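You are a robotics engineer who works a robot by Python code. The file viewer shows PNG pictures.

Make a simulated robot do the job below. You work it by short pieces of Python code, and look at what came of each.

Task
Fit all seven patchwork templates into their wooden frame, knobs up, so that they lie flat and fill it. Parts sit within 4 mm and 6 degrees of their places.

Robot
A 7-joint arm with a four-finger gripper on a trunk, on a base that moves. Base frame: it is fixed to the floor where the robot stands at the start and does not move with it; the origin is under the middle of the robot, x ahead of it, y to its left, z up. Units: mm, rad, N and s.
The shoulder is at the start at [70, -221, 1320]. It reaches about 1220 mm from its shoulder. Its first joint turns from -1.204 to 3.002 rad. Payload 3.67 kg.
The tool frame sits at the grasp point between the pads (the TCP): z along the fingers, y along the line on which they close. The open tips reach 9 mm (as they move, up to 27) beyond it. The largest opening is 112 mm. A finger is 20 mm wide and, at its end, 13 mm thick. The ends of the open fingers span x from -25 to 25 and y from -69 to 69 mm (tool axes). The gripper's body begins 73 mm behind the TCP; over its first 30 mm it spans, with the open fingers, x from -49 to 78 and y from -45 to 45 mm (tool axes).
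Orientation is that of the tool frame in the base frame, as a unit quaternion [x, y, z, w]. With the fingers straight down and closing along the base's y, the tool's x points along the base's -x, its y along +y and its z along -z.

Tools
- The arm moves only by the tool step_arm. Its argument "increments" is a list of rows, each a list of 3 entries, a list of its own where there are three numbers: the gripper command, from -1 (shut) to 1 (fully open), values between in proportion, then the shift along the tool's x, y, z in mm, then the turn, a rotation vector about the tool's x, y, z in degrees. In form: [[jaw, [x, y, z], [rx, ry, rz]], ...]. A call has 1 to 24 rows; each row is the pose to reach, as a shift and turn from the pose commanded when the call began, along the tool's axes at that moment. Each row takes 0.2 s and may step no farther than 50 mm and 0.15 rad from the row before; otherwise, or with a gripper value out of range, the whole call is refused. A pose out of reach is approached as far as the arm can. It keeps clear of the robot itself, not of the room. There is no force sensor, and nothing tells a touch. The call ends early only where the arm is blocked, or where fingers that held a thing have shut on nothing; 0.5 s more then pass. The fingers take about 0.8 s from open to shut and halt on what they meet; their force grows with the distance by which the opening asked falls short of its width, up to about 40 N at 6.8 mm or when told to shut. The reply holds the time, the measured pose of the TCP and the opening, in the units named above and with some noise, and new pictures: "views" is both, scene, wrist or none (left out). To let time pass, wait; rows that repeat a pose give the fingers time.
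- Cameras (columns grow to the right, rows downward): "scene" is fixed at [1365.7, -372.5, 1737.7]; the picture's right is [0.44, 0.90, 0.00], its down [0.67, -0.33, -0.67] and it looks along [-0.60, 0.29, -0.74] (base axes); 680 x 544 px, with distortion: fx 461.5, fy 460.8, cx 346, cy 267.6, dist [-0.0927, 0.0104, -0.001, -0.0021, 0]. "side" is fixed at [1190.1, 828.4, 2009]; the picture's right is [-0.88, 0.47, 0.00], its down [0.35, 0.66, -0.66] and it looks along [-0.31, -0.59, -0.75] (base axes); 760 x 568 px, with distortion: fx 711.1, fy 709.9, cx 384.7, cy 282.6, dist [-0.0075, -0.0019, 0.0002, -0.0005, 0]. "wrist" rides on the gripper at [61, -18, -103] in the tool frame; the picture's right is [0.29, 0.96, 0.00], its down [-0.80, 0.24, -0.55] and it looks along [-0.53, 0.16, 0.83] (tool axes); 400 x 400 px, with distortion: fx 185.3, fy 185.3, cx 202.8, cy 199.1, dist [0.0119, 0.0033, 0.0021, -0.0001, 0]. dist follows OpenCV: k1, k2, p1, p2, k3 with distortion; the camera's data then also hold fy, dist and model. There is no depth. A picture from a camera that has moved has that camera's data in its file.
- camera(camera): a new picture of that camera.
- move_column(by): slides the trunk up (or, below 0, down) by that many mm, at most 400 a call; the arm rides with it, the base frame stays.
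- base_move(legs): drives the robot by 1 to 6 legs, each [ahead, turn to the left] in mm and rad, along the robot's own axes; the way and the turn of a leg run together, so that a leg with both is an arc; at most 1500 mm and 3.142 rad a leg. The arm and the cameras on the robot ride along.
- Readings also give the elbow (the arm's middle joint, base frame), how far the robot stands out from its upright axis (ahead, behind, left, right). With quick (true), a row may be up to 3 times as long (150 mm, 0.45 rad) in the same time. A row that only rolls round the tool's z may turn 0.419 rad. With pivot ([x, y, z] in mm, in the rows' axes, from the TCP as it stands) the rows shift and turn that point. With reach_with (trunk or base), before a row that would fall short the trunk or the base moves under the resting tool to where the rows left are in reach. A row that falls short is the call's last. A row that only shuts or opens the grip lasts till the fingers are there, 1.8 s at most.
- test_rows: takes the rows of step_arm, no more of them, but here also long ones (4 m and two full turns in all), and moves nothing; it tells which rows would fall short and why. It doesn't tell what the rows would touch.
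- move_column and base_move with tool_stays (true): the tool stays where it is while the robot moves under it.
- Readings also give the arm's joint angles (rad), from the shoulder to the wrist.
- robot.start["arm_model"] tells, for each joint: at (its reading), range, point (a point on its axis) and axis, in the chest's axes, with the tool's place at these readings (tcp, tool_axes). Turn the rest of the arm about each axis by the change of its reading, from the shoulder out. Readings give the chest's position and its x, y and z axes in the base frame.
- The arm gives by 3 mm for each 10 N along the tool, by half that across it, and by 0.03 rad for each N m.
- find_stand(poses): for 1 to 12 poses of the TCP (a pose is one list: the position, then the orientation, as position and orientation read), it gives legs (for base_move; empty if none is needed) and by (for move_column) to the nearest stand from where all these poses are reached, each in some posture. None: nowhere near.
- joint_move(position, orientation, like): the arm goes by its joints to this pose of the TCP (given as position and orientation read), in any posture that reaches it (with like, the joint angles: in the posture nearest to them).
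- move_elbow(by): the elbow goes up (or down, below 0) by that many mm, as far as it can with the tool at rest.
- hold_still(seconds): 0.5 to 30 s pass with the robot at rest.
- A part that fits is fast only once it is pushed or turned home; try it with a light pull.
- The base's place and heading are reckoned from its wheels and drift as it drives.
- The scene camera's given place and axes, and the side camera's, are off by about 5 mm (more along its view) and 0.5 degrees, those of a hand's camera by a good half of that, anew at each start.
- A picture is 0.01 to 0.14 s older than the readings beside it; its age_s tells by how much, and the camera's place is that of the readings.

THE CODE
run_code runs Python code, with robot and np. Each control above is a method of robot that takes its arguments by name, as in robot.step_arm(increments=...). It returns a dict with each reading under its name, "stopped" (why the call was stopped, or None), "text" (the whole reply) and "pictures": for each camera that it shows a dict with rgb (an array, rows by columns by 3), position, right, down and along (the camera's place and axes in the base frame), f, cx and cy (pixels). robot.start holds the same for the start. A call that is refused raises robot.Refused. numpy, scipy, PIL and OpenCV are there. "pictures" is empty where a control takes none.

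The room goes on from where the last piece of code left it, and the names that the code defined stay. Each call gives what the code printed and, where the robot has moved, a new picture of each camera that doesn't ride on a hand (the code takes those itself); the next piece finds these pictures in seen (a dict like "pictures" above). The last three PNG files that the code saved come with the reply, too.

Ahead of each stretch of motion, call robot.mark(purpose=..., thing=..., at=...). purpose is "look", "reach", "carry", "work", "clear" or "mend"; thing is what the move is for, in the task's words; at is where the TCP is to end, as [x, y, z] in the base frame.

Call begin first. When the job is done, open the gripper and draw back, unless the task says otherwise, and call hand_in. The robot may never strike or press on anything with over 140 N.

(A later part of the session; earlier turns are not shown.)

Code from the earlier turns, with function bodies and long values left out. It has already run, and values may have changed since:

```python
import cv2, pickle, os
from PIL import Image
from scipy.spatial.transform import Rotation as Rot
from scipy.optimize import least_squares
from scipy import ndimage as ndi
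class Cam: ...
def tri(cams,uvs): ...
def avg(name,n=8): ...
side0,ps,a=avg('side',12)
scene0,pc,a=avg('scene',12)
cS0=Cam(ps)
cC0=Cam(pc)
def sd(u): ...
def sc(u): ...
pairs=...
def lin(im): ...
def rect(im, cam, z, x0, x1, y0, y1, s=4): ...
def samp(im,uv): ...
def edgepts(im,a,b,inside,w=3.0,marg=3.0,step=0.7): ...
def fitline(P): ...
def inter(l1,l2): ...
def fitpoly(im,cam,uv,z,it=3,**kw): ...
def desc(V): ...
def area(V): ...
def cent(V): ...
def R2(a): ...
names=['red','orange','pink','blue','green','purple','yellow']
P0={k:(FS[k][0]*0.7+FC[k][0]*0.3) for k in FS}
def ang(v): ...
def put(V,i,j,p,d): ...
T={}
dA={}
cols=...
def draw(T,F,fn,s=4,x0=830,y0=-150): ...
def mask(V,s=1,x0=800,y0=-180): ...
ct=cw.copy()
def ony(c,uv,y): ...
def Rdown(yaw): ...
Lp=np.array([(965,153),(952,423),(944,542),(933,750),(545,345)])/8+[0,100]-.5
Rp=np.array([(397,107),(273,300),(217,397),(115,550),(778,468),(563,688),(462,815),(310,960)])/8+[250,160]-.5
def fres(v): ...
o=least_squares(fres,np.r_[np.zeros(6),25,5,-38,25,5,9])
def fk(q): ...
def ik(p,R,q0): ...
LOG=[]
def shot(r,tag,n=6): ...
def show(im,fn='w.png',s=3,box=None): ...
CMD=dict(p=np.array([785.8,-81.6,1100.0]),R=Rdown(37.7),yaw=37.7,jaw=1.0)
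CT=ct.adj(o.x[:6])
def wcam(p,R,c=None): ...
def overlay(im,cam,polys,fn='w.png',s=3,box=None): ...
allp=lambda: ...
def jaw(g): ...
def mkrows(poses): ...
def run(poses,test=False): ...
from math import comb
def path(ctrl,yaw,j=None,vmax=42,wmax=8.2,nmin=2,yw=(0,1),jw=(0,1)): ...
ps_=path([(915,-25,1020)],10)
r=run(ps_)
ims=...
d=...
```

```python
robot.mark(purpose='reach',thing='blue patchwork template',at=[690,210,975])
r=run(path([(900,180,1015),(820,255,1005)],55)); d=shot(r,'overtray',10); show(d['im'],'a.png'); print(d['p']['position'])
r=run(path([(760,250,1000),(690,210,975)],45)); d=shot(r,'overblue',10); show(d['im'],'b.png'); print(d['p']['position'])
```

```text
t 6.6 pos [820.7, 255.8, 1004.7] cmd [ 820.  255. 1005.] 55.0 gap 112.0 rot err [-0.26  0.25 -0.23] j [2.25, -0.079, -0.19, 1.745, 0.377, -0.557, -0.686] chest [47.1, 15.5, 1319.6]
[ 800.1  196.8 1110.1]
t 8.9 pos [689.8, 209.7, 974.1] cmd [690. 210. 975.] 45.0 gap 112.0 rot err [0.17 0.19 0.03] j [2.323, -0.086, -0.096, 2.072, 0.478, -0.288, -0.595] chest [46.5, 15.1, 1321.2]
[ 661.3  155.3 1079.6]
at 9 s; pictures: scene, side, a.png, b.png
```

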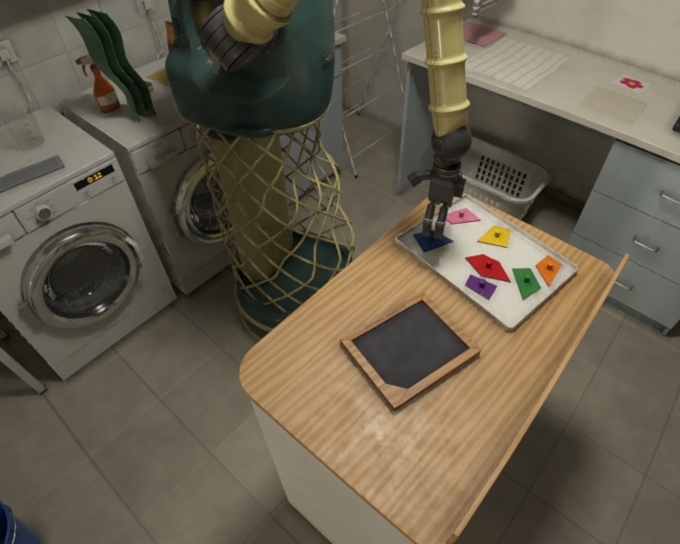

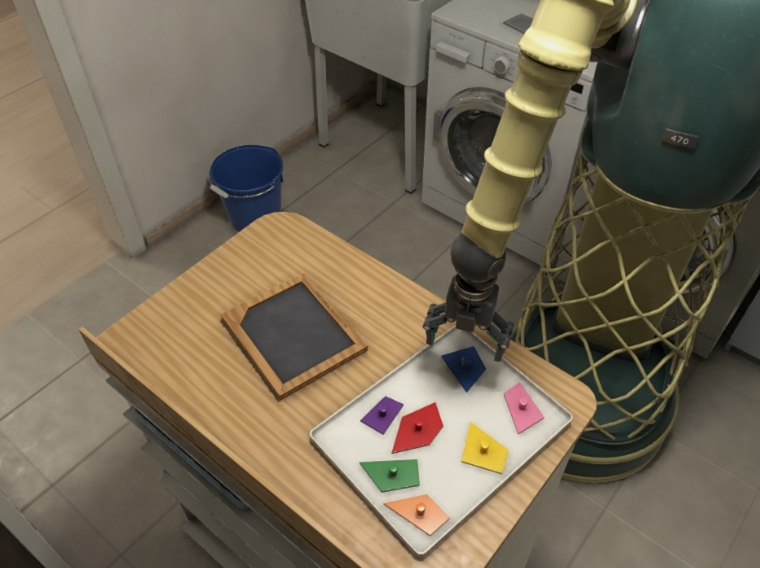

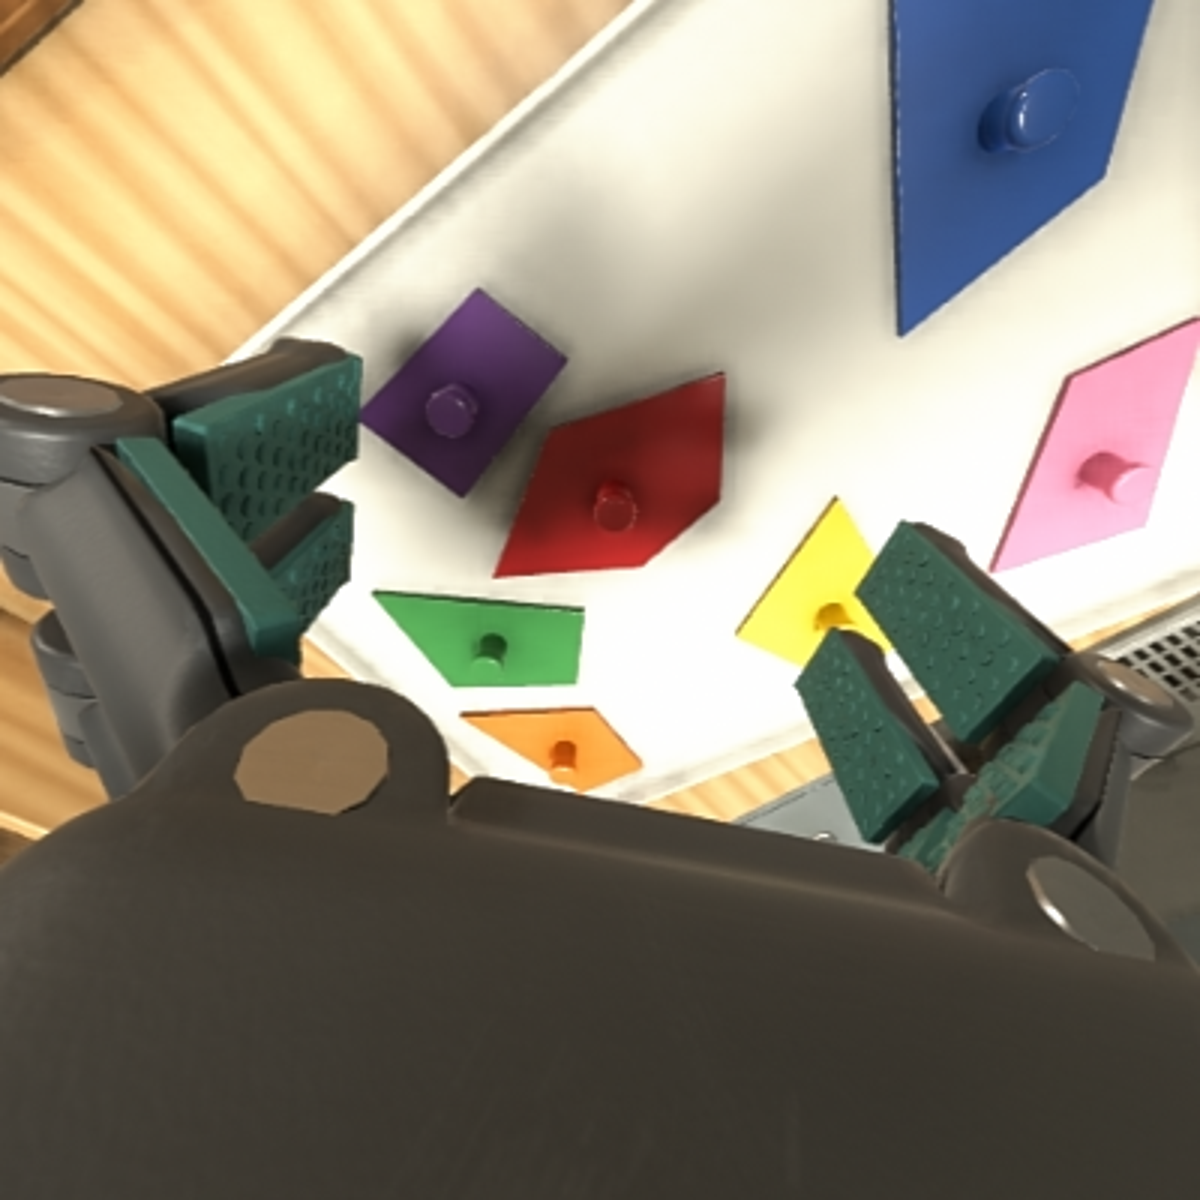

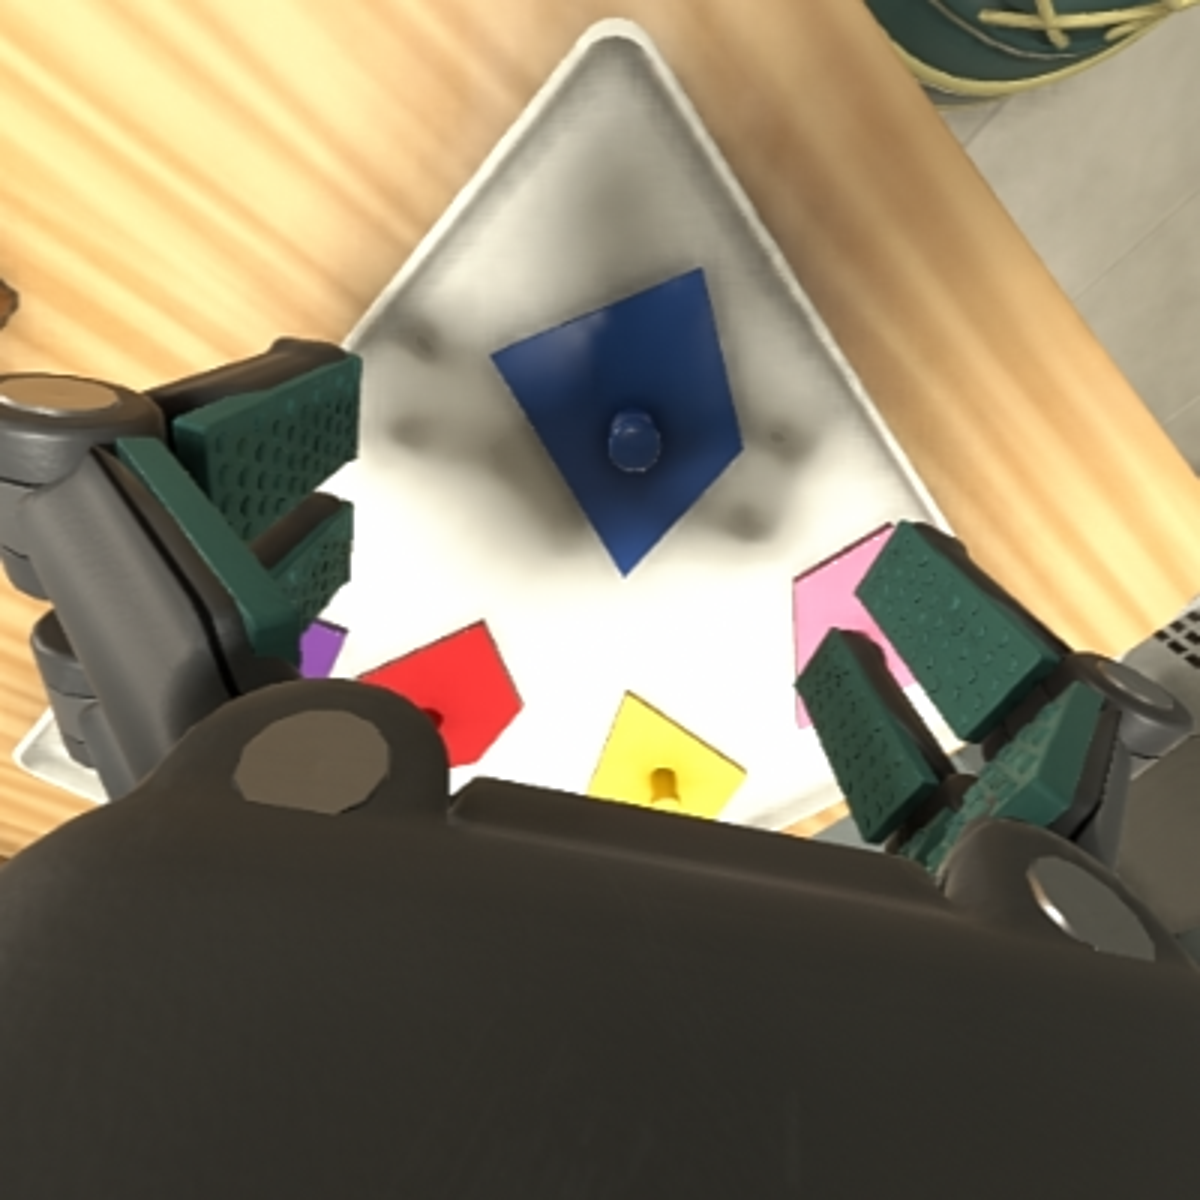

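```python
def polymask(polys,s=3,dil=3):
    m=np.zeros((400,400),np.uint8)
    for P in polys: cv2.fillPoly(m,[np.round(np.array(P)/s).astype(np.int32)],1)
    return cv2.dilate(m,np.ones((2*dil+1,2*dil+1),np.uint8))
BODY=[(0,860),(110,795),(190,720),(270,682),(340,678),(410,700),(450,770),(480,776),(900,855),(940,880),(1000,818),(1090,840),(1200,960),(1200,1200),(0,1200)]
MOPEN=polymask([BODY,[(0,372),(150,385),(280,338),(362,355),(355,580),(302,635),(302,690),(0,870)],[(855,590),(903,520),(960,540),(1070,650),(1190,700),(1190,750),(1120,870),(940,890),(870,840),(795,685),(830,628),(880,640)]],dil=2)
obs3={0:{'frame':{0:(425,406),1:(665,628),2:(512,738)}},
1:{'frame':{0:(385,153),1:(928,376),2:(738,678),3:(411,589),4:(355,505)},'purple':{0:(1123,503),3:(1048,626),2:(1147,623)}},
2:{'purple':{0:(479,288),1:(568,358),2:(463,497),3:(358,417)},'red':{0:(550,427),1:(724,373),2:(720,500),3:(645,566),4:(494,577)},'green':{0:(373,592),1:(584,609),2:(577,684),3:(455,686)},'orange':{0:(460,714),1:(594,709),2:(642,766)},'blue':{3:(903,337),2:(1105,178)},'pink':{0:(1069,378),3:(992,571),2:(1146,526)},'yellow':{0:(837,497),3:(737,634)}},
3:{'blue':{0:(491,356),1:(702,267),2:(744,449),3:(625,578)},'red':{1:(484,621),2:(523,704),3:(476,762)},'yellow':{0:(627,692),1:(746,773)},'pink':{0:(794,580)},'purple':{1:(348,631)}}}
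allk=names+['frame']
def toolmeas(d):
    # blend of command, reading and the camera's data
    c=Cam(d['p']); Rc=Rot.from_matrix(c.R.T@ct.R); pc_=c.C-Rc.apply([61,-18,-103])
    Rq=Rot.from_quat(d['q']); p0,R0=d['cmd']
    return (d['pos']-p0,(Rq*R0.inv()).as_rotvec()),(pc_-p0,(Rc*R0.inv()).as_rotvec())
for d in LOG: print([ (a.round(1),np.degrees(b).round(2)) for a,b in toolmeas(d)])
class Par:
    def __init__(s): s.v={}
    def pack(s,keys): return np.concatenate([np.ravel(s.v[k]) for k in keys])
    def un(s,x,keys):
        v=dict(s.v);i=0
        for k in keys:
            n=np.size(s.v[k]); v[k]=x[i:i+n].reshape(np.shape(s.v[k])); i+=n
        return v
PR=Par(); V_=PR.v
ct.C=np.array([61.,-18,-103])
V_['mount']=np.array([-6,0,3,0,0,0.]); V_['side']=np.zeros(6); V_['scene']=np.zeros(6); V_['zt']=np.array([887.]); V_['zr']=np.array([902.]); V_['fing']=o.x[6:].copy()
for k in allk: V_[k]=P0[k].copy()
for i in range(4): V_['v%d'%i]=np.zeros(6)
def vcam(v,i):
    if i=='side': return cS0.adj(v['side'])
    if i=='scene': return cC0.adj(v['scene'])
    p,R=LOG[i]['cmd']; e=v['v%d'%i]
    return wcam(p+e[:3],Rot.from_rotvec(e[3:])*R,ct.adj(v['mount']))
def fingres(v):
    c=ct.adj(v['mount']); a,b,zb,a2,b2,zt=v['fing']
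    XL=np.array([(a,-56,zt),(b,-56,zt),(-b,-56,zt),(-a,-56,zt),(a2,-56,zb)])
    XR=np.array([(a,56,zt),(b,56,zt),(-b,56,zt),(-a,56,zt),(a2,56,zb),(b2,56,zb),(-b2,56,zb),(-a2,56,zb)])
    return np.r_[(c.proj(XL)-Lp).ravel()/1.,(c.proj(XR)-Rp).ravel()/1.,(zt-9)/1]
def priors(v,views):
    r=[v['mount'][:3]/4,v['mount'][3:]/0.007,v['side'][:3]/10,v['side'][3:]/0.012,v['scene'][:3]/10,v['scene'][3:]/0.012,fingres(v)]
    for i in views:
        e=v['v%d'%i]; d=LOG[i]
        if 'tm' not in d: d['tm']=toolmeas(d)
        (a,b),(a2,b2)=d['tm']
        r+=[e[:3]/0.8,e[3:]/0.005,(e[:3]-a)/0.8,(e[3:]-b)/0.002,(e[:3]-a2)/1.2,(e[3:]-b2)/0.002]
    return np.concatenate(r)
def res1(x,keys):
    v=PR.un(x,keys); r=[]
    Z=lambda k:v['zr'][0] if k=='frame' else v['zt'][0]
    for i,ob in obs3.items():
        c=vcam(v,i)
        for k,dd in ob.items():
            for j,uv in dd.items(): r.append((c.proj(np.r_[v[k][j],Z(k)])-(np.array(uv)/3-.5))/0.5)
    for i,(nm,f) in enumerate((('side',sd),('scene',sc))):
        c=vcam(v,nm)
        for k in allk: r.append(((c.proj(np.c_[v[k],np.full(len(v[k]),Z(k))])-np.array([f(p[i]) for p in pairs[k]]))/0.6).ravel())
    return np.r_[np.concatenate(r),priors(v,range(4))]
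keys=list(V_.keys()); oo=least_squares(res1,PR.pack(keys),args=(keys,),x_scale='jac'); PR.v=V_=PR.un(oo.x,keys)
print(oo.cost,len(oo.fun),len(oo.x))
for k in keys:
    if k in allk: print(k,*desc(V_[k]),cent(V_[k]).round(1))
    else: print(k,V_[k].round(4))
```

```text
[(array([0. , 0. , 0.3]), array([0., 0., 0.])), (array([ 0.9,  1. , -0.4]), array([-0.08,  0.12, -0.05]))]
[(array([ 0.6,  1.1, -0.8]), array([-0.11, -0.01,  0.21])), (array([1.5, 1. , 0.3]), array([-0.11,  0.03,  0.18]))]
[(array([ 0.7,  0.8, -0.3]), array([-0.26,  0.25, -0.23])), (array([-0.1,  1.6,  1.7]), array([-0.27,  0.35, -0.14]))]
[(array([-0.2, -0.3, -0.9]), array([0.17, 0.19, 0.03])), (array([1.4, 1.2, 1.5]), array([-0.01,  0.12,  0.07]))]
54.3836666953198 343 118
mount [-5.2552e+00 -1.9770e-01  3.7557e+00 -1.8000e-03  1.0000e-03  8.0000e-04]
side [-1.3689e+00  4.0519e+00 -5.5872e+00 -1.4000e-03 -1.0000e-04  3.9000e-03]
scene [ 4.5398e+00  5.5731e+00  6.2686e+00 -3.0000e-04  7.9000e-03 -4.3000e-03]
zt [884.002]
zr [897.6248]
fing [ 24.4696   5.092  -36.3811  24.3988   5.8029   8.7803]
red L [69.7 50.7 45.7 69.  74.7] A [130.9  77.3 131.3 138.8  61.6] area -5624 [830.  287.3]
orange L [73.4 54.5 43.  92.1] A [ 48.2 118.2  90.5 103. ] area -3692 [904.6 424.3]
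pink L [41.2 83.6 61.  84.2] A [116.1  77.9  96.4  69.7] area -4091 [641.3 337.9]
blue L [69.3 57.5 66.5 93.3] A [ 82.3  89.7 122.   66. ] area -4823 [683.1 211.5]
green L [99.5 47.5 64.8 66. ] A [ 57.8  89.9  97.5 114.8] area -4305 [911.4 343.2]
purple L [38.1 71.7 49.2 68.2] A [103.2  86.3  87.7  82.9] area -3029 [873.  232.2]
yellow L [84.5 46.  72.1 80.1] A [ 63.2 112.5  91.2  93.2] area -4678 [750.5 378. ]
frame L [199.5 158.9 169.8  45.2 124.5] A [ 89.6  90.1  90.  129.9 140.4] area -31157 [942.2 -12.5]
v0 [ 5.100e-02  3.772e-01  2.617e-01 -2.000e-04  8.000e-04  1.000e-04]
v1 [ 5.319e-01  3.611e-01 -5.584e-01 -2.300e-03  4.000e-04  2.600e-03]
v2 [ 0.3487  0.3142 -0.0709 -0.0044  0.0045 -0.0026]
v3 [0.1773 0.4319 0.2495 0.0017 0.0024 0.0011]
at 9 s; pictures: none, as the robot has not moved
```

```python
def sampg(g,uv): return ndi.map_coordinates(g,[uv[...,1],uv[...,0]],order=3,mode='nearest',prefilter=False)
def find_edge(g,cam,A,B,cin,maskim=None,w=2.5,marg=2.5,sign=1,minc=12,step=1.5):
    # g: spline-filtered scalar picture; edge from 3D A to B; cin 3D inner point; brightness rises outward (sign=1)
    if min((A-cam.C)@cam.R[2],(B-cam.C)@cam.R[2])<15: return np.zeros((0,2))
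    t=np.linspace(0,1,400); U=cam.proj(A+t[:,None]*(B-A))
    if abs(U).max()>3000: return np.zeros((0,2))
    s=np.r_[0,np.cumsum(np.linalg.norm(np.diff(U,axis=0),axis=1))]
    ss=np.arange(marg,s[-1]-marg,step)
    if len(ss)<2: return np.zeros((0,2))
    P=np.stack([np.interp(ss,s,U[:,i]) for i in range(2)],1)
    tt=(U[-1]-U[0]);tt/=np.linalg.norm(tt);n=np.array([tt[1],-tt[0]])
    if n@(cam.proj(cin)-U[200])>0:n=-n
    H,W=g.shape; ok=(P[:,0]>4)&(P[:,0]<W-5)&(P[:,1]>4)&(P[:,1]<H-5); P=P[ok]
    if maskim is not None and len(P): P=P[maskim[np.round(P[:,1]).astype(int),np.round(P[:,0]).astype(int)]==0]
    if not len(P): return P
    ds=np.arange(-w,w+1e-6,0.05)
    Vv=np.mean([sampg(g,P[:,None,:]+o_*tt+ds[None,:,None]*n) for o_ in(-.75,-.25,.25,.75)],0)
    G=sign*np.gradient(Vv,0.05,axis=1) if sign else abs(np.gradient(Vv,0.05,axis=1)); j=G.argmax(1)
    ok=(j>2)&(j<len(ds)-3)&(G.max(1)>minc)
    return (P+ds[j][:,None]*n)[ok]
def prep(g): return ndi.spline_filter(ndi.gaussian_filter(g.astype(float),0.4),3)
def edges3(V,z,t,cam):
    # silhouette edges of a flat prism (clockwise V): returns list of (A,B,sidevisible)
    out=[];n=len(V)
    for i in range(n):
        a,b=V[i],V[(i+1)%n]; e=b-a; no=np.array([-e[1],e[0]])
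        out.append(no@(cam.C[:2]-a)>0)
    return out
IM={'side':side0,'scene':scene0}
def vim(i): return IM[i] if isinstance(i,str) else LOG[i]['im']
for i in range(4): LOG[i]['mask']=MOPEN
V_['th']=np.array([3.5]); V_['bias']=np.zeros(3); V_['biasf']=np.zeros(3)
def normpts(c,P):
    n=cv2.undistortPointsIter(P.reshape(-1,1,2).astype(float),c.K,c.d,None,None,(3,50,1e-9)).reshape(-1,2); return np.c_[n,np.ones(len(n))]
def verts(v,k,st,i):
    # top and bottom vertices in the base frame
    V=v[k];n=len(V)
    if k=='frame':
        X=np.c_[V,np.full(n,v['zr'][0])]; return X,X
    if st=='tray':
        X=np.c_[V,np.full(n,v['zt'][0])]; return X,X-[0,0,v['th'][0]]
    L=V-KN0[k]
    e=v[st]
    if st.startswith('pl'):
        X=np.c_[L@R2(e[2]).T+e[:2],np.full(n,v['zp'][0])]; return X,X-[0,0,v['th'][0]]
    # held: e = x,y,z, rx, ry, yaw in an upright tool frame
    p,R=LOG[i]['cmd']; ev=v['v%d'%i]; Ru=Rot.from_rotvec(ev[3:])*R*Rdown(0).inv()
    Rp_=Ru*Rot.from_rotvec([e[3],e[4],0])*Rot.from_rotvec([0,0,e[5]]); o_=p+ev[:3]+Ru.apply(e[:3])
    return o_+Rp_.apply(np.c_[L,np.zeros(n)]),o_+Rp_.apply(np.c_[L,np.full(n,-v['th'][0])])
EO={}
def collect(i,items,w=2.5,minc=12):
    c=vcam(PR.v,i); im=vim(i); m=None if isinstance(i,str) else LOG[i]['mask']
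    g=prep(im.min(2)); gf=prep(im[...,0]); out=[]
    for k,st in items:
        Xt,Xb=verts(PR.v,k,st,i); n=len(Xt); vis=edges3(Xt[:,:2],0,0,c)
        for j in range(n):
            X=Xb if vis[j] else Xt
            P=find_edge(gf if k=='frame' else g,c,X[j],X[(j+1)%n],X.mean(0),m,w=w,minc=minc)
            if len(P)>=3: out.append((k,st,j,vis[j],P,normpts(c,P)))
    EO[i]=out
def eres(v,i,E=None):
    c=vcam(v,i); r=[]; bi={'side':1,'scene':2}.get(i,0); cache={}
    for k,st,j,vis,P,N in (EO[i] if E is None else E):
        if (k,st) not in cache: cache[k,st]=[(X-c.C)@c.R.T for X in verts(v,k,st,i)]
        Y=cache[k,st][1 if vis else 0]; a=Y[j];b=Y[(j+1)%len(Y)]
        l=np.array([a[1]*b[2]-a[2]*b[1],a[2]*b[0]-a[0]*b[2],a[0]*b[1]-a[1]*b[0]]); l/=np.hypot(l[0],l[1])
        if l@Y.mean(0)>0:l=-l
        r.append(N@l*c.K[0,0]-(v['biasf'][bi] if k=='frame' else v['bias'][bi]))
    return r
def rob(r,s=0.4): return np.sign(r)*s*np.sqrt(2*(np.sqrt(1+(r/s)**2)-1))
def res2(x,keys,views):
    v=PR.un(x,keys); r=[]
    for i in views:
        for e in eres(v,i): r.append(rob(e)/(0.12*np.sqrt(max(len(e),6)/2)))
    return np.r_[np.concatenate(r),priors(v,[i for i in views if not isinstance(i,str)]),v['bias']/0.15,v['biasf']/0.15]
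def solve(keys,views,pr=True):
    global V_
    oo=least_squares(res2,PR.pack(keys),args=(keys,views),x_scale='jac',max_nfev=25); PR.v=V_=PR.un(oo.x,keys)
    sdv=PR.un(np.sqrt(np.abs(np.diag(np.linalg.pinv(oo.jac.T@oo.jac)))),keys)
    if pr:
        print('cost',oo.cost,len(oo.fun))
        for k in keys:
            if k in allk: print(k,*desc(V_[k]),cent(V_[k]).round(1))
            else: print(k,V_[k].round(4),'+-',sdv[k].round(4))
np.set_printoptions(suppress=True,linewidth=200)
views=[0,1,2,3,'side','scene']
for it in range(2):
    for i in views: collect(i,[(k,'tray') for k in allk if not(k=='frame' and i in(2,3))])
    solve(list(V_.keys()),views,it==1)
for i in views: print(i,[(e[0][:2],e[2],int(e[3]),round(float(np.median(r_)),2)) for e,r_ in zip(EO[i],eres(V_,i))])
show(LOG[2]['im'],'a.png',8,(280,0,400,200)); show(LOG[1]['im'],'b.png',8,(230,110,400,250))
```

```text
cost 151.13471490250168 3283
mount [-5.1073 -0.5265  3.9666  0.0008 -0.0009  0.0005] +- [0.2426 0.2102 1.0433 0.0011 0.0012 0.0014]
side [-0.8027  3.0969 -3.5506 -0.0001 -0.0006  0.0064] +- [2.0299 2.1527 2.3265 0.0015 0.0015 0.0014]
scene [ 7.5286  3.4724  4.3868 -0.0038  0.0069 -0.0023] +- [1.7332 1.43   2.1374 0.001  0.0015 0.0013]
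zt [886.0532] +- [1.1751]
zr [897.1176] +- [1.1827]
fing [ 24.4576   5.0899 -36.3487  24.4723   5.8119   8.7707] +- [0.3495 0.3539 1.0594 0.309  0.4038 0.9621]
red L [69.8 51.2 45.9 69.  74.5] A [132.2  76.6 130.8 139.4  61. ] area -5610 [829.8 287.8]
orange L [74.4 54.9 44.7 93.4] A [ 48.4 119.1  90.2 102.3] area -3826 [904.5 425.8]
pink L [41.7 84.2 61.3 85.7] A [116.7  76.9  98.1  68.4] area -4153 [641.4 338.3]
blue L [69.1 57.1 66.5 93.7] A [ 82.1  89.9 122.4  65.5] area -4811 [683.5 211.5]
green L [100.8  47.5  65.9  66.2] A [ 57.9  89.7  97.8 114.6] area -4384 [911.5 344.1]
purple L [38.5 71.9 50.4 68.9] A [103.1  86.9  87.7  82.3] area -3105 [873.3 232.8]
yellow L [85.9 47.  73.3 81.6] A [ 63.2 112.5  91.1  93.1] area -4849 [750.4 378.6]
frame L [200.7 161.2 170.9  45.5 125.8] A [ 90.1  89.8  89.9 130.7 139.5] area -31730 [942.9 -11.6]
v0 [-0.0354  0.3178  0.0705 -0.0011  0.0008 -0.0001] +- [0.4022 0.4025 0.3943 0.001  0.0011 0.0009]
v1 [ 0.6567  0.3283 -0.6448 -0.0019  0.0007  0.0015] +- [0.373  0.3636 0.3257 0.001  0.0012 0.0009]
v2 [ 0.1269  0.2548  0.2826 -0.0036  0.0042 -0.0028] +- [0.36   0.3645 0.3184 0.001  0.001  0.0009]
v3 [0.3516 0.5915 0.1732 0.0018 0.0025 0.0026] +- [0.373  0.3632 0.331  0.0011 0.0011 0.0009]
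th [4.1076] +- [0.1772]
bias [-0.133  -0.0734 -0.1472] +- [0.0533 0.043  0.0345]
biasf [-0.0345 -0.1319 -0.0528] +- [0.0919 0.0875 0.0795]
0 [('re', 0, 1, 0.02), ('re', 3, 0, 0.02), ('re', 4, 1, -0.02), ('gr', 0, 1, 0.12), ('pu', 0, 1, 0.03), ('pu', 1, 0, 0.01), ('pu', 2, 0, 0.12), ('pu', 3, 1, -0.03), ('fr', 0, 1, -0.02), ('fr', 1, 0, -0.01), ('fr', 2, 0, -0.06), ('fr', 4, 0, -0.02)]
1 [('gr', 0, 1, -0.06), ('pu', 0, 1, 0.05), ('pu', 1, 0, 0.02), ('pu', 2, 0, -0.08), ('pu', 3, 1, 0.08), ('fr', 0, 1, -0.01), ('fr', 1, 0, 0.08), ('fr', 2, 0, 0.04), ('fr', 3, 0, 0.0), ('fr', 4, 0, 0.02)]
2 [('re', 0, 1, -0.03), ('re', 1, 0, 0.11), ('re', 2, 0, 0.03), ('re', 3, 0, 0.04), ('re', 4, 1, 0.01), ('or', 0, 1, -0.08), ('or', 1, 1, -0.1), ('or', 2, 0, -0.09), ('or', 3, 0, -0.04), ('pi', 0, 1, 0.02), ('pi', 1, 0, -0.02), ('pi', 2, 0, -0.13), ('pi', 3, 1, -0.13), ('bl', 1, 0, 0.05), ('bl', 2, 0, 0.02), ('bl', 3, 1, 0.08), ('gr', 0, 1, 0.01), ('gr', 1, 0, -0.07), ('gr', 2, 0, -0.12), ('gr', 3, 0, -0.09), ('pu', 0, 1, -0.03), ('pu', 1, 0, 0.04), ('pu', 2, 0, 0.07), ('pu', 3, 0, 0.02), ('ye', 0, 0, 0.03), ('ye', 2, 0, -0.03), ('ye', 3, 1, -0.03)]
3 [('re', 0, 1, 0.02), ('re', 1, 1, -0.02), ('re', 2, 0, 0.03), ('pi', 0, 1, -0.02), ('pi', 3, 1, 0.08), ('bl', 0, 1, 0.03), ('bl', 1, 0, -0.02), ('bl', 2, 0, 0.02), ('bl', 3, 0, -0.02), ('pu', 0, 1, -0.06), ('pu', 1, 1, -0.04), ('ye', 0, 1, -0.03), ('ye', 1, 0, -0.02), ('ye', 3, 1, 0.02)]
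side [('re', 0, 0, -0.04), ('re', 1, 0, -0.06), ('re', 2, 1, -0.08), ('re', 3, 1, 0.01), ('re', 4, 0, 0.02), ('or', 0, 0, 0.06), ('or', 1, 0, 0.16), ('or', 2, 1, 0.03), ('or', 3, 1, 0.06), ('pi', 0, 0, -0.03), ('pi', 1, 0, 0.0), ('pi', 2, 1, 0.12), ('pi', 3, 1, 0.06), ('bl', 0, 0, 0.06), ('bl', 1, 0, -0.04), ('bl', 2, 1, -0.14), ('bl', 3, 1, -0.08), ('gr', 0, 0, 0.01), ('gr', 1, 0, 0.02), ('gr', 2, 1, 0.07), ('gr', 3, 1, 0.06), ('pu', 0, 0, -0.03), ('pu', 1, 1, -0.12), ('pu', 2, 1, -0.09), ('pu', 3, 0, -0.08), ('ye', 0, 0, 0.01), ('ye', 1, 0, 0.07), ('ye', 2, 1, 0.07), ('ye', 3, 0, -0.02), ('fr', 0, 0, 0.09), ('fr', 1, 1, -0.02), ('fr', 2, 1, 0.03), ('fr', 3, 0, -0.02), ('fr', 4, 0, -0.07)]
scene [('re', 0, 1, -0.01), ('re', 1, 0, -0.04), ('re', 2, 0, -0.02), ('re', 3, 0, -0.04), ('re', 4, 1, -0.02), ('or', 0, 1, -0.01), ('or', 1, 0, -0.09), ('or', 2, 0, 0.02), ('or', 3, 1, -0.13), ('pi', 0, 1, 0.09), ('pi', 1, 0, -0.01), ('pi', 2, 0, 0.03), ('pi', 3, 1, 0.09), ('bl', 0, 1, -0.12), ('bl', 1, 0, 0.01), ('bl', 2, 0, 0.04), ('bl', 3, 1, -0.06), ('gr', 0, 1, -0.01), ('gr', 1, 0, 0.08), ('gr', 2, 0, 0.08), ('gr', 3, 1, 0.06), ('pu', 0, 0, -0.01), ('pu', 1, 0, 0.03), ('pu', 2, 1, -0.04), ('pu', 3, 1, -0.01), ('ye', 0, 0, -0.06), ('ye', 1, 0, -0.06), ('ye', 2, 0, -0.06), ('ye', 3, 1, 0.06), ('fr', 0, 0, -0.0), ('fr', 1, 0, -0.05), ('fr', 2, 1, 0.01), ('fr', 3, 1, 0.0), ('fr', 4, 1, 0.05)]
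at 9 s; pictures: a.png, b.png
```

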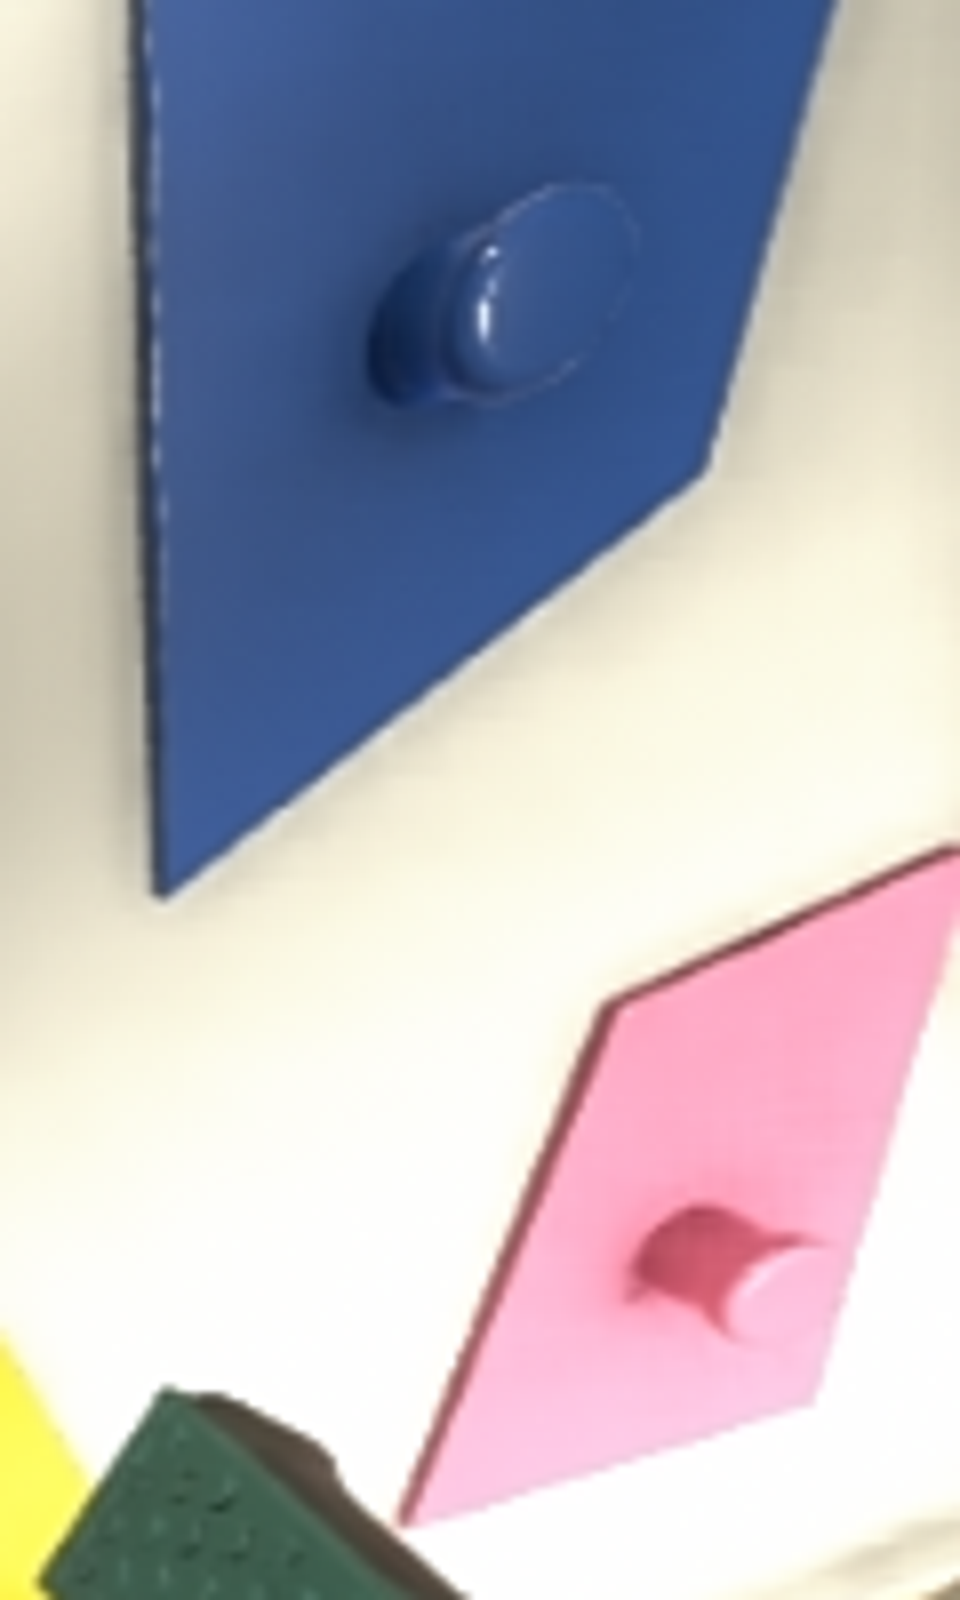

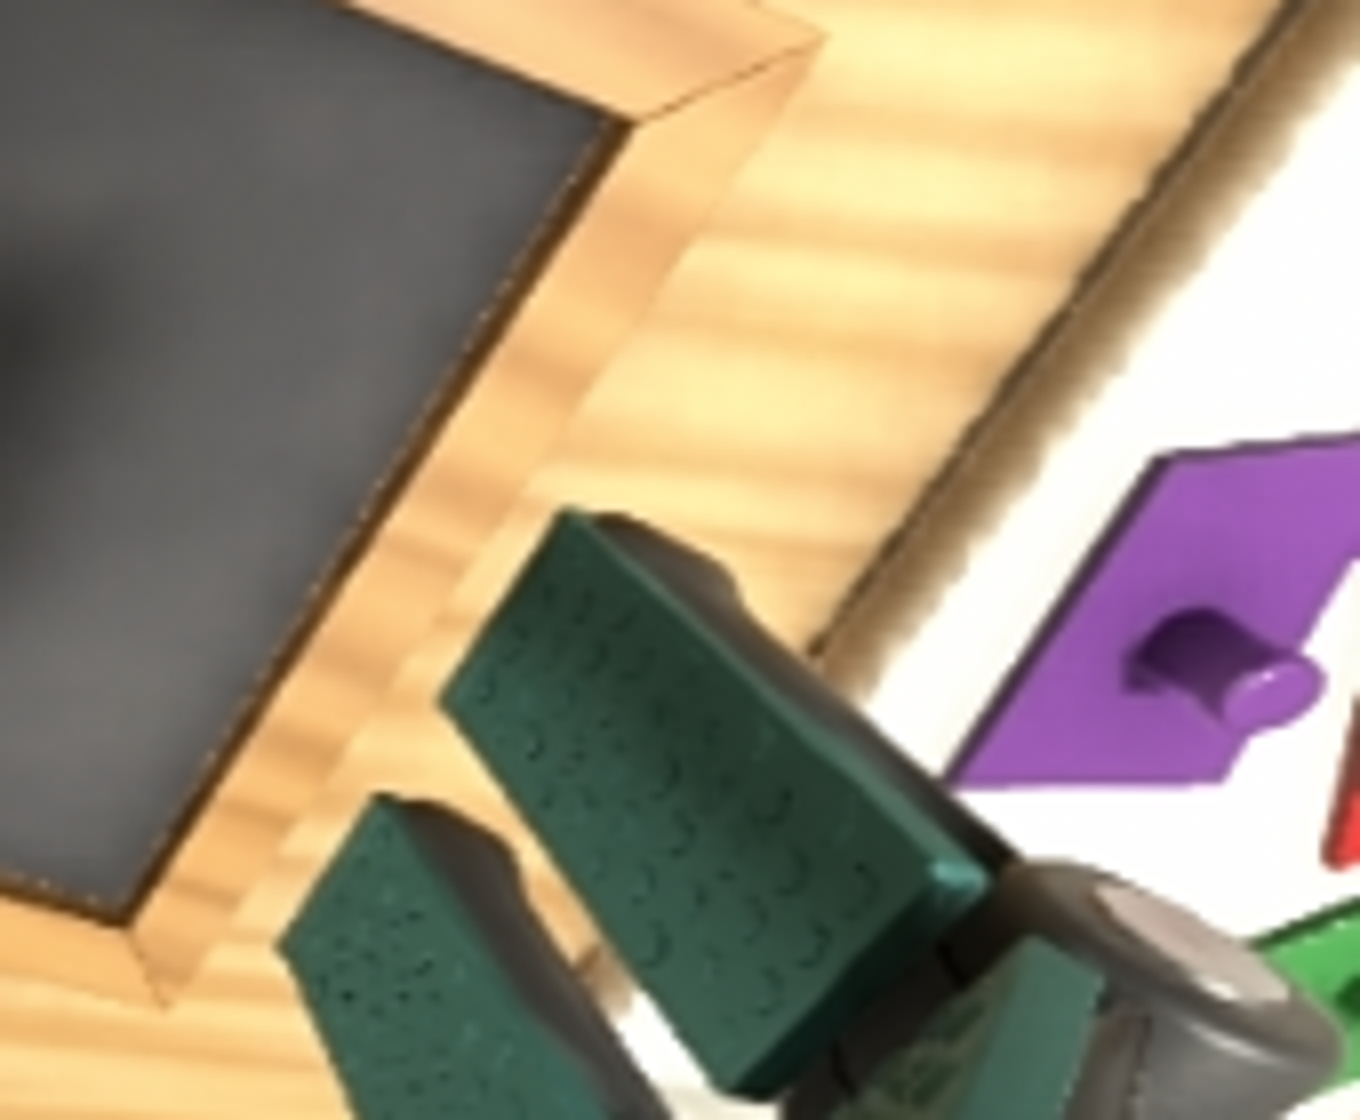

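```python
KN0={k:cent(V_[k]) for k in names}
# contacts: (piece, edge) against (other, edge)
ADJ=[('red',1,'frame',2),('red',2,'frame',3),('red',3,'frame',4),('orange',1,'frame',4),('orange',2,'frame',0),('pink',1,'frame',0),('blue',0,'frame',0),('blue',1,'frame',1),('green',0,'frame',1),('green',1,'frame',2),('purple',3,'frame',2),
('red',4,'orange',0),('blue',2,'green',3),('pink',0,'orange',3),('yellow',3,'orange',3),('yellow',3,'red',0),('purple',0,'red',0),('pink',2,'blue',3),('yellow',1,'blue',3),('yellow',1,'green',2),('purple',2,'green',2),('pink',3,'yellow',0),('yellow',2,'purple',1)]
def posed(k,e): return V_['frame'] if k=='frame' else (V_[k]-KN0[k])@R2(e[2]).T+e[:2]
def gap2(A,i,B,j):
    a,b=A[i],A[(i+1)%len(A)]; L=np.linalg.norm(b-a); t=(b-a)/L; n=np.array([-t[1],t[0]])
    c,d=B[j],B[(j+1)%len(B)]; sc_,sd_=(c-a)@t,(d-a)@t; lo=max(0,min(sc_,sd_)); hi=min(L,max(sc_,sd_))
    f=lambda s:((c+(d-c)*(s-sc_)/(sd_-sc_))-a)@n
    return np.array([f(lo),f(hi)])
def gaps(E):
    W={k:posed(k,E.get(k)) for k in list(E)+['frame']}
    return {(a,i,b,j):gap2(W[a],i,W[b],j) for a,i,b,j in ADJ if a in W and b in W}
LAY={k:np.r_[cent(T[k])+[-3,4],dA[k]] for k in names}
def layout(fixed={},pr=True):
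    fr=[k for k in names if k not in fixed]
    def f(x):
        E=dict(fixed); E.update({k:x[3*i:3*i+3] for i,k in enumerate(fr)})
        return np.concatenate([g-x[-1 if key[2]=='frame' else -1] for key,g in gaps(E).items() if key[0] in fr or key[2] in fr])
    x=least_squares(f,np.r_[np.concatenate([LAY[k] for k in fr]),0.7]).x
    E=dict(fixed); E.update({k:x[3*i:3*i+3] for i,k in enumerate(fr)})
    if pr:
        print('mean gap',x[-1])
        for key,g in gaps(E).items(): print(key,g.round(2))
        for k in names: print(k,E[k][:2].round(2),np.degrees(E[k][2]).round(2))
    return E
LAY=layout()
draw({k:posed(k,LAY[k]) for k in names},V_['frame'],'a.png')
circ=lambda c,r:c+r*np.stack([np.cos(np.linspace(0,2*np.pi,24)[:-1]),np.sin(np.linspace(0,2*np.pi,24)[:-1])],1)
tiles=[]
for i,k in [(2,'blue'),(2,'pink'),(1,'purple'),(2,'purple'),(2,'red'),(3,'blue'),(2,'green'),(2,'orange')]:
    c=vcam(V_,i); z=V_['zt'][0]; u=np.clip(c.proj(np.r_[KN0[k],z+10]).astype(int),22,378)
    tiles.append(overlay(255*(vim(i)/255)**0.7,c,[(circ(KN0[k],7),z,(255,255,0)),(circ(KN0[k],7.5),z+22,(0,255,255))],None,9,(u[0]-22,u[1]-22,u[0]+22,u[1]+22)))
Image.fromarray(np.vstack([np.hstack(tiles[:4]),np.hstack(tiles[4:])])).save('b.png')
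overlay(vim(1),vcam(V_,1),[(V_['frame'],V_['zr'][0],(0,255,255)),(V_['frame'],V_['zr'][0]-6,(255,0,255))],'c.png',8,(110,110,320,240));
```

```text
mean gap 0.7388420264841937
('red', 1, 'frame', 2) [0.46 0.42]
('red', 2, 'frame', 3) [1.02 0.89]
('red', 3, 'frame', 4) [0.64 0.5 ]
('orange', 1, 'frame', 4) [0.71 0.63]
('orange', 2, 'frame', 0) [0.69 0.51]
('pink', 1, 'frame', 0) [0.55 1.06]
('blue', 0, 'frame', 0) [0.85 1.01]
('blue', 1, 'frame', 1) [0.68 0.7 ]
('green', 0, 'frame', 1) [0.76 0.65]
('green', 1, 'frame', 2) [0.87 1.01]
('purple', 3, 'frame', 2) [0.79 0.83]
('red', 4, 'orange', 0) [0.58 0.49]
('blue', 2, 'green', 3) [1.12 0.79]
('pink', 0, 'orange', 3) [0.81 0.64]
('yellow', 3, 'orange', 3) [0.6  0.57]
('yellow', 3, 'red', 0) [0.48 0.8 ]
('purple', 0, 'red', 0) [0.79 1.07]
('pink', 2, 'blue', 3) [0.7  0.78]
('yellow', 1, 'blue', 3) [0.96 0.65]
('yellow', 1, 'green', 2) [0.51 0.26]
('purple', 2, 'green', 2) [0.95 0.93]
('pink', 3, 'yellow', 0) [1.02 0.6 ]
('yellow', 2, 'purple', 1) [0.71 0.95]
red [987.87 -71.2 ] -158.29
orange [913.46 -87.85] 84.2
pink [891.38 -25.29] 10.4
blue [893.44  46.22] -73.98
green [969.84  66.48] -147.73
purple [999.14   9.13] 76.48
yellow [947.34 -13.25] -26.07
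at 9 s; pictures: a.png, b.png, c.png
```

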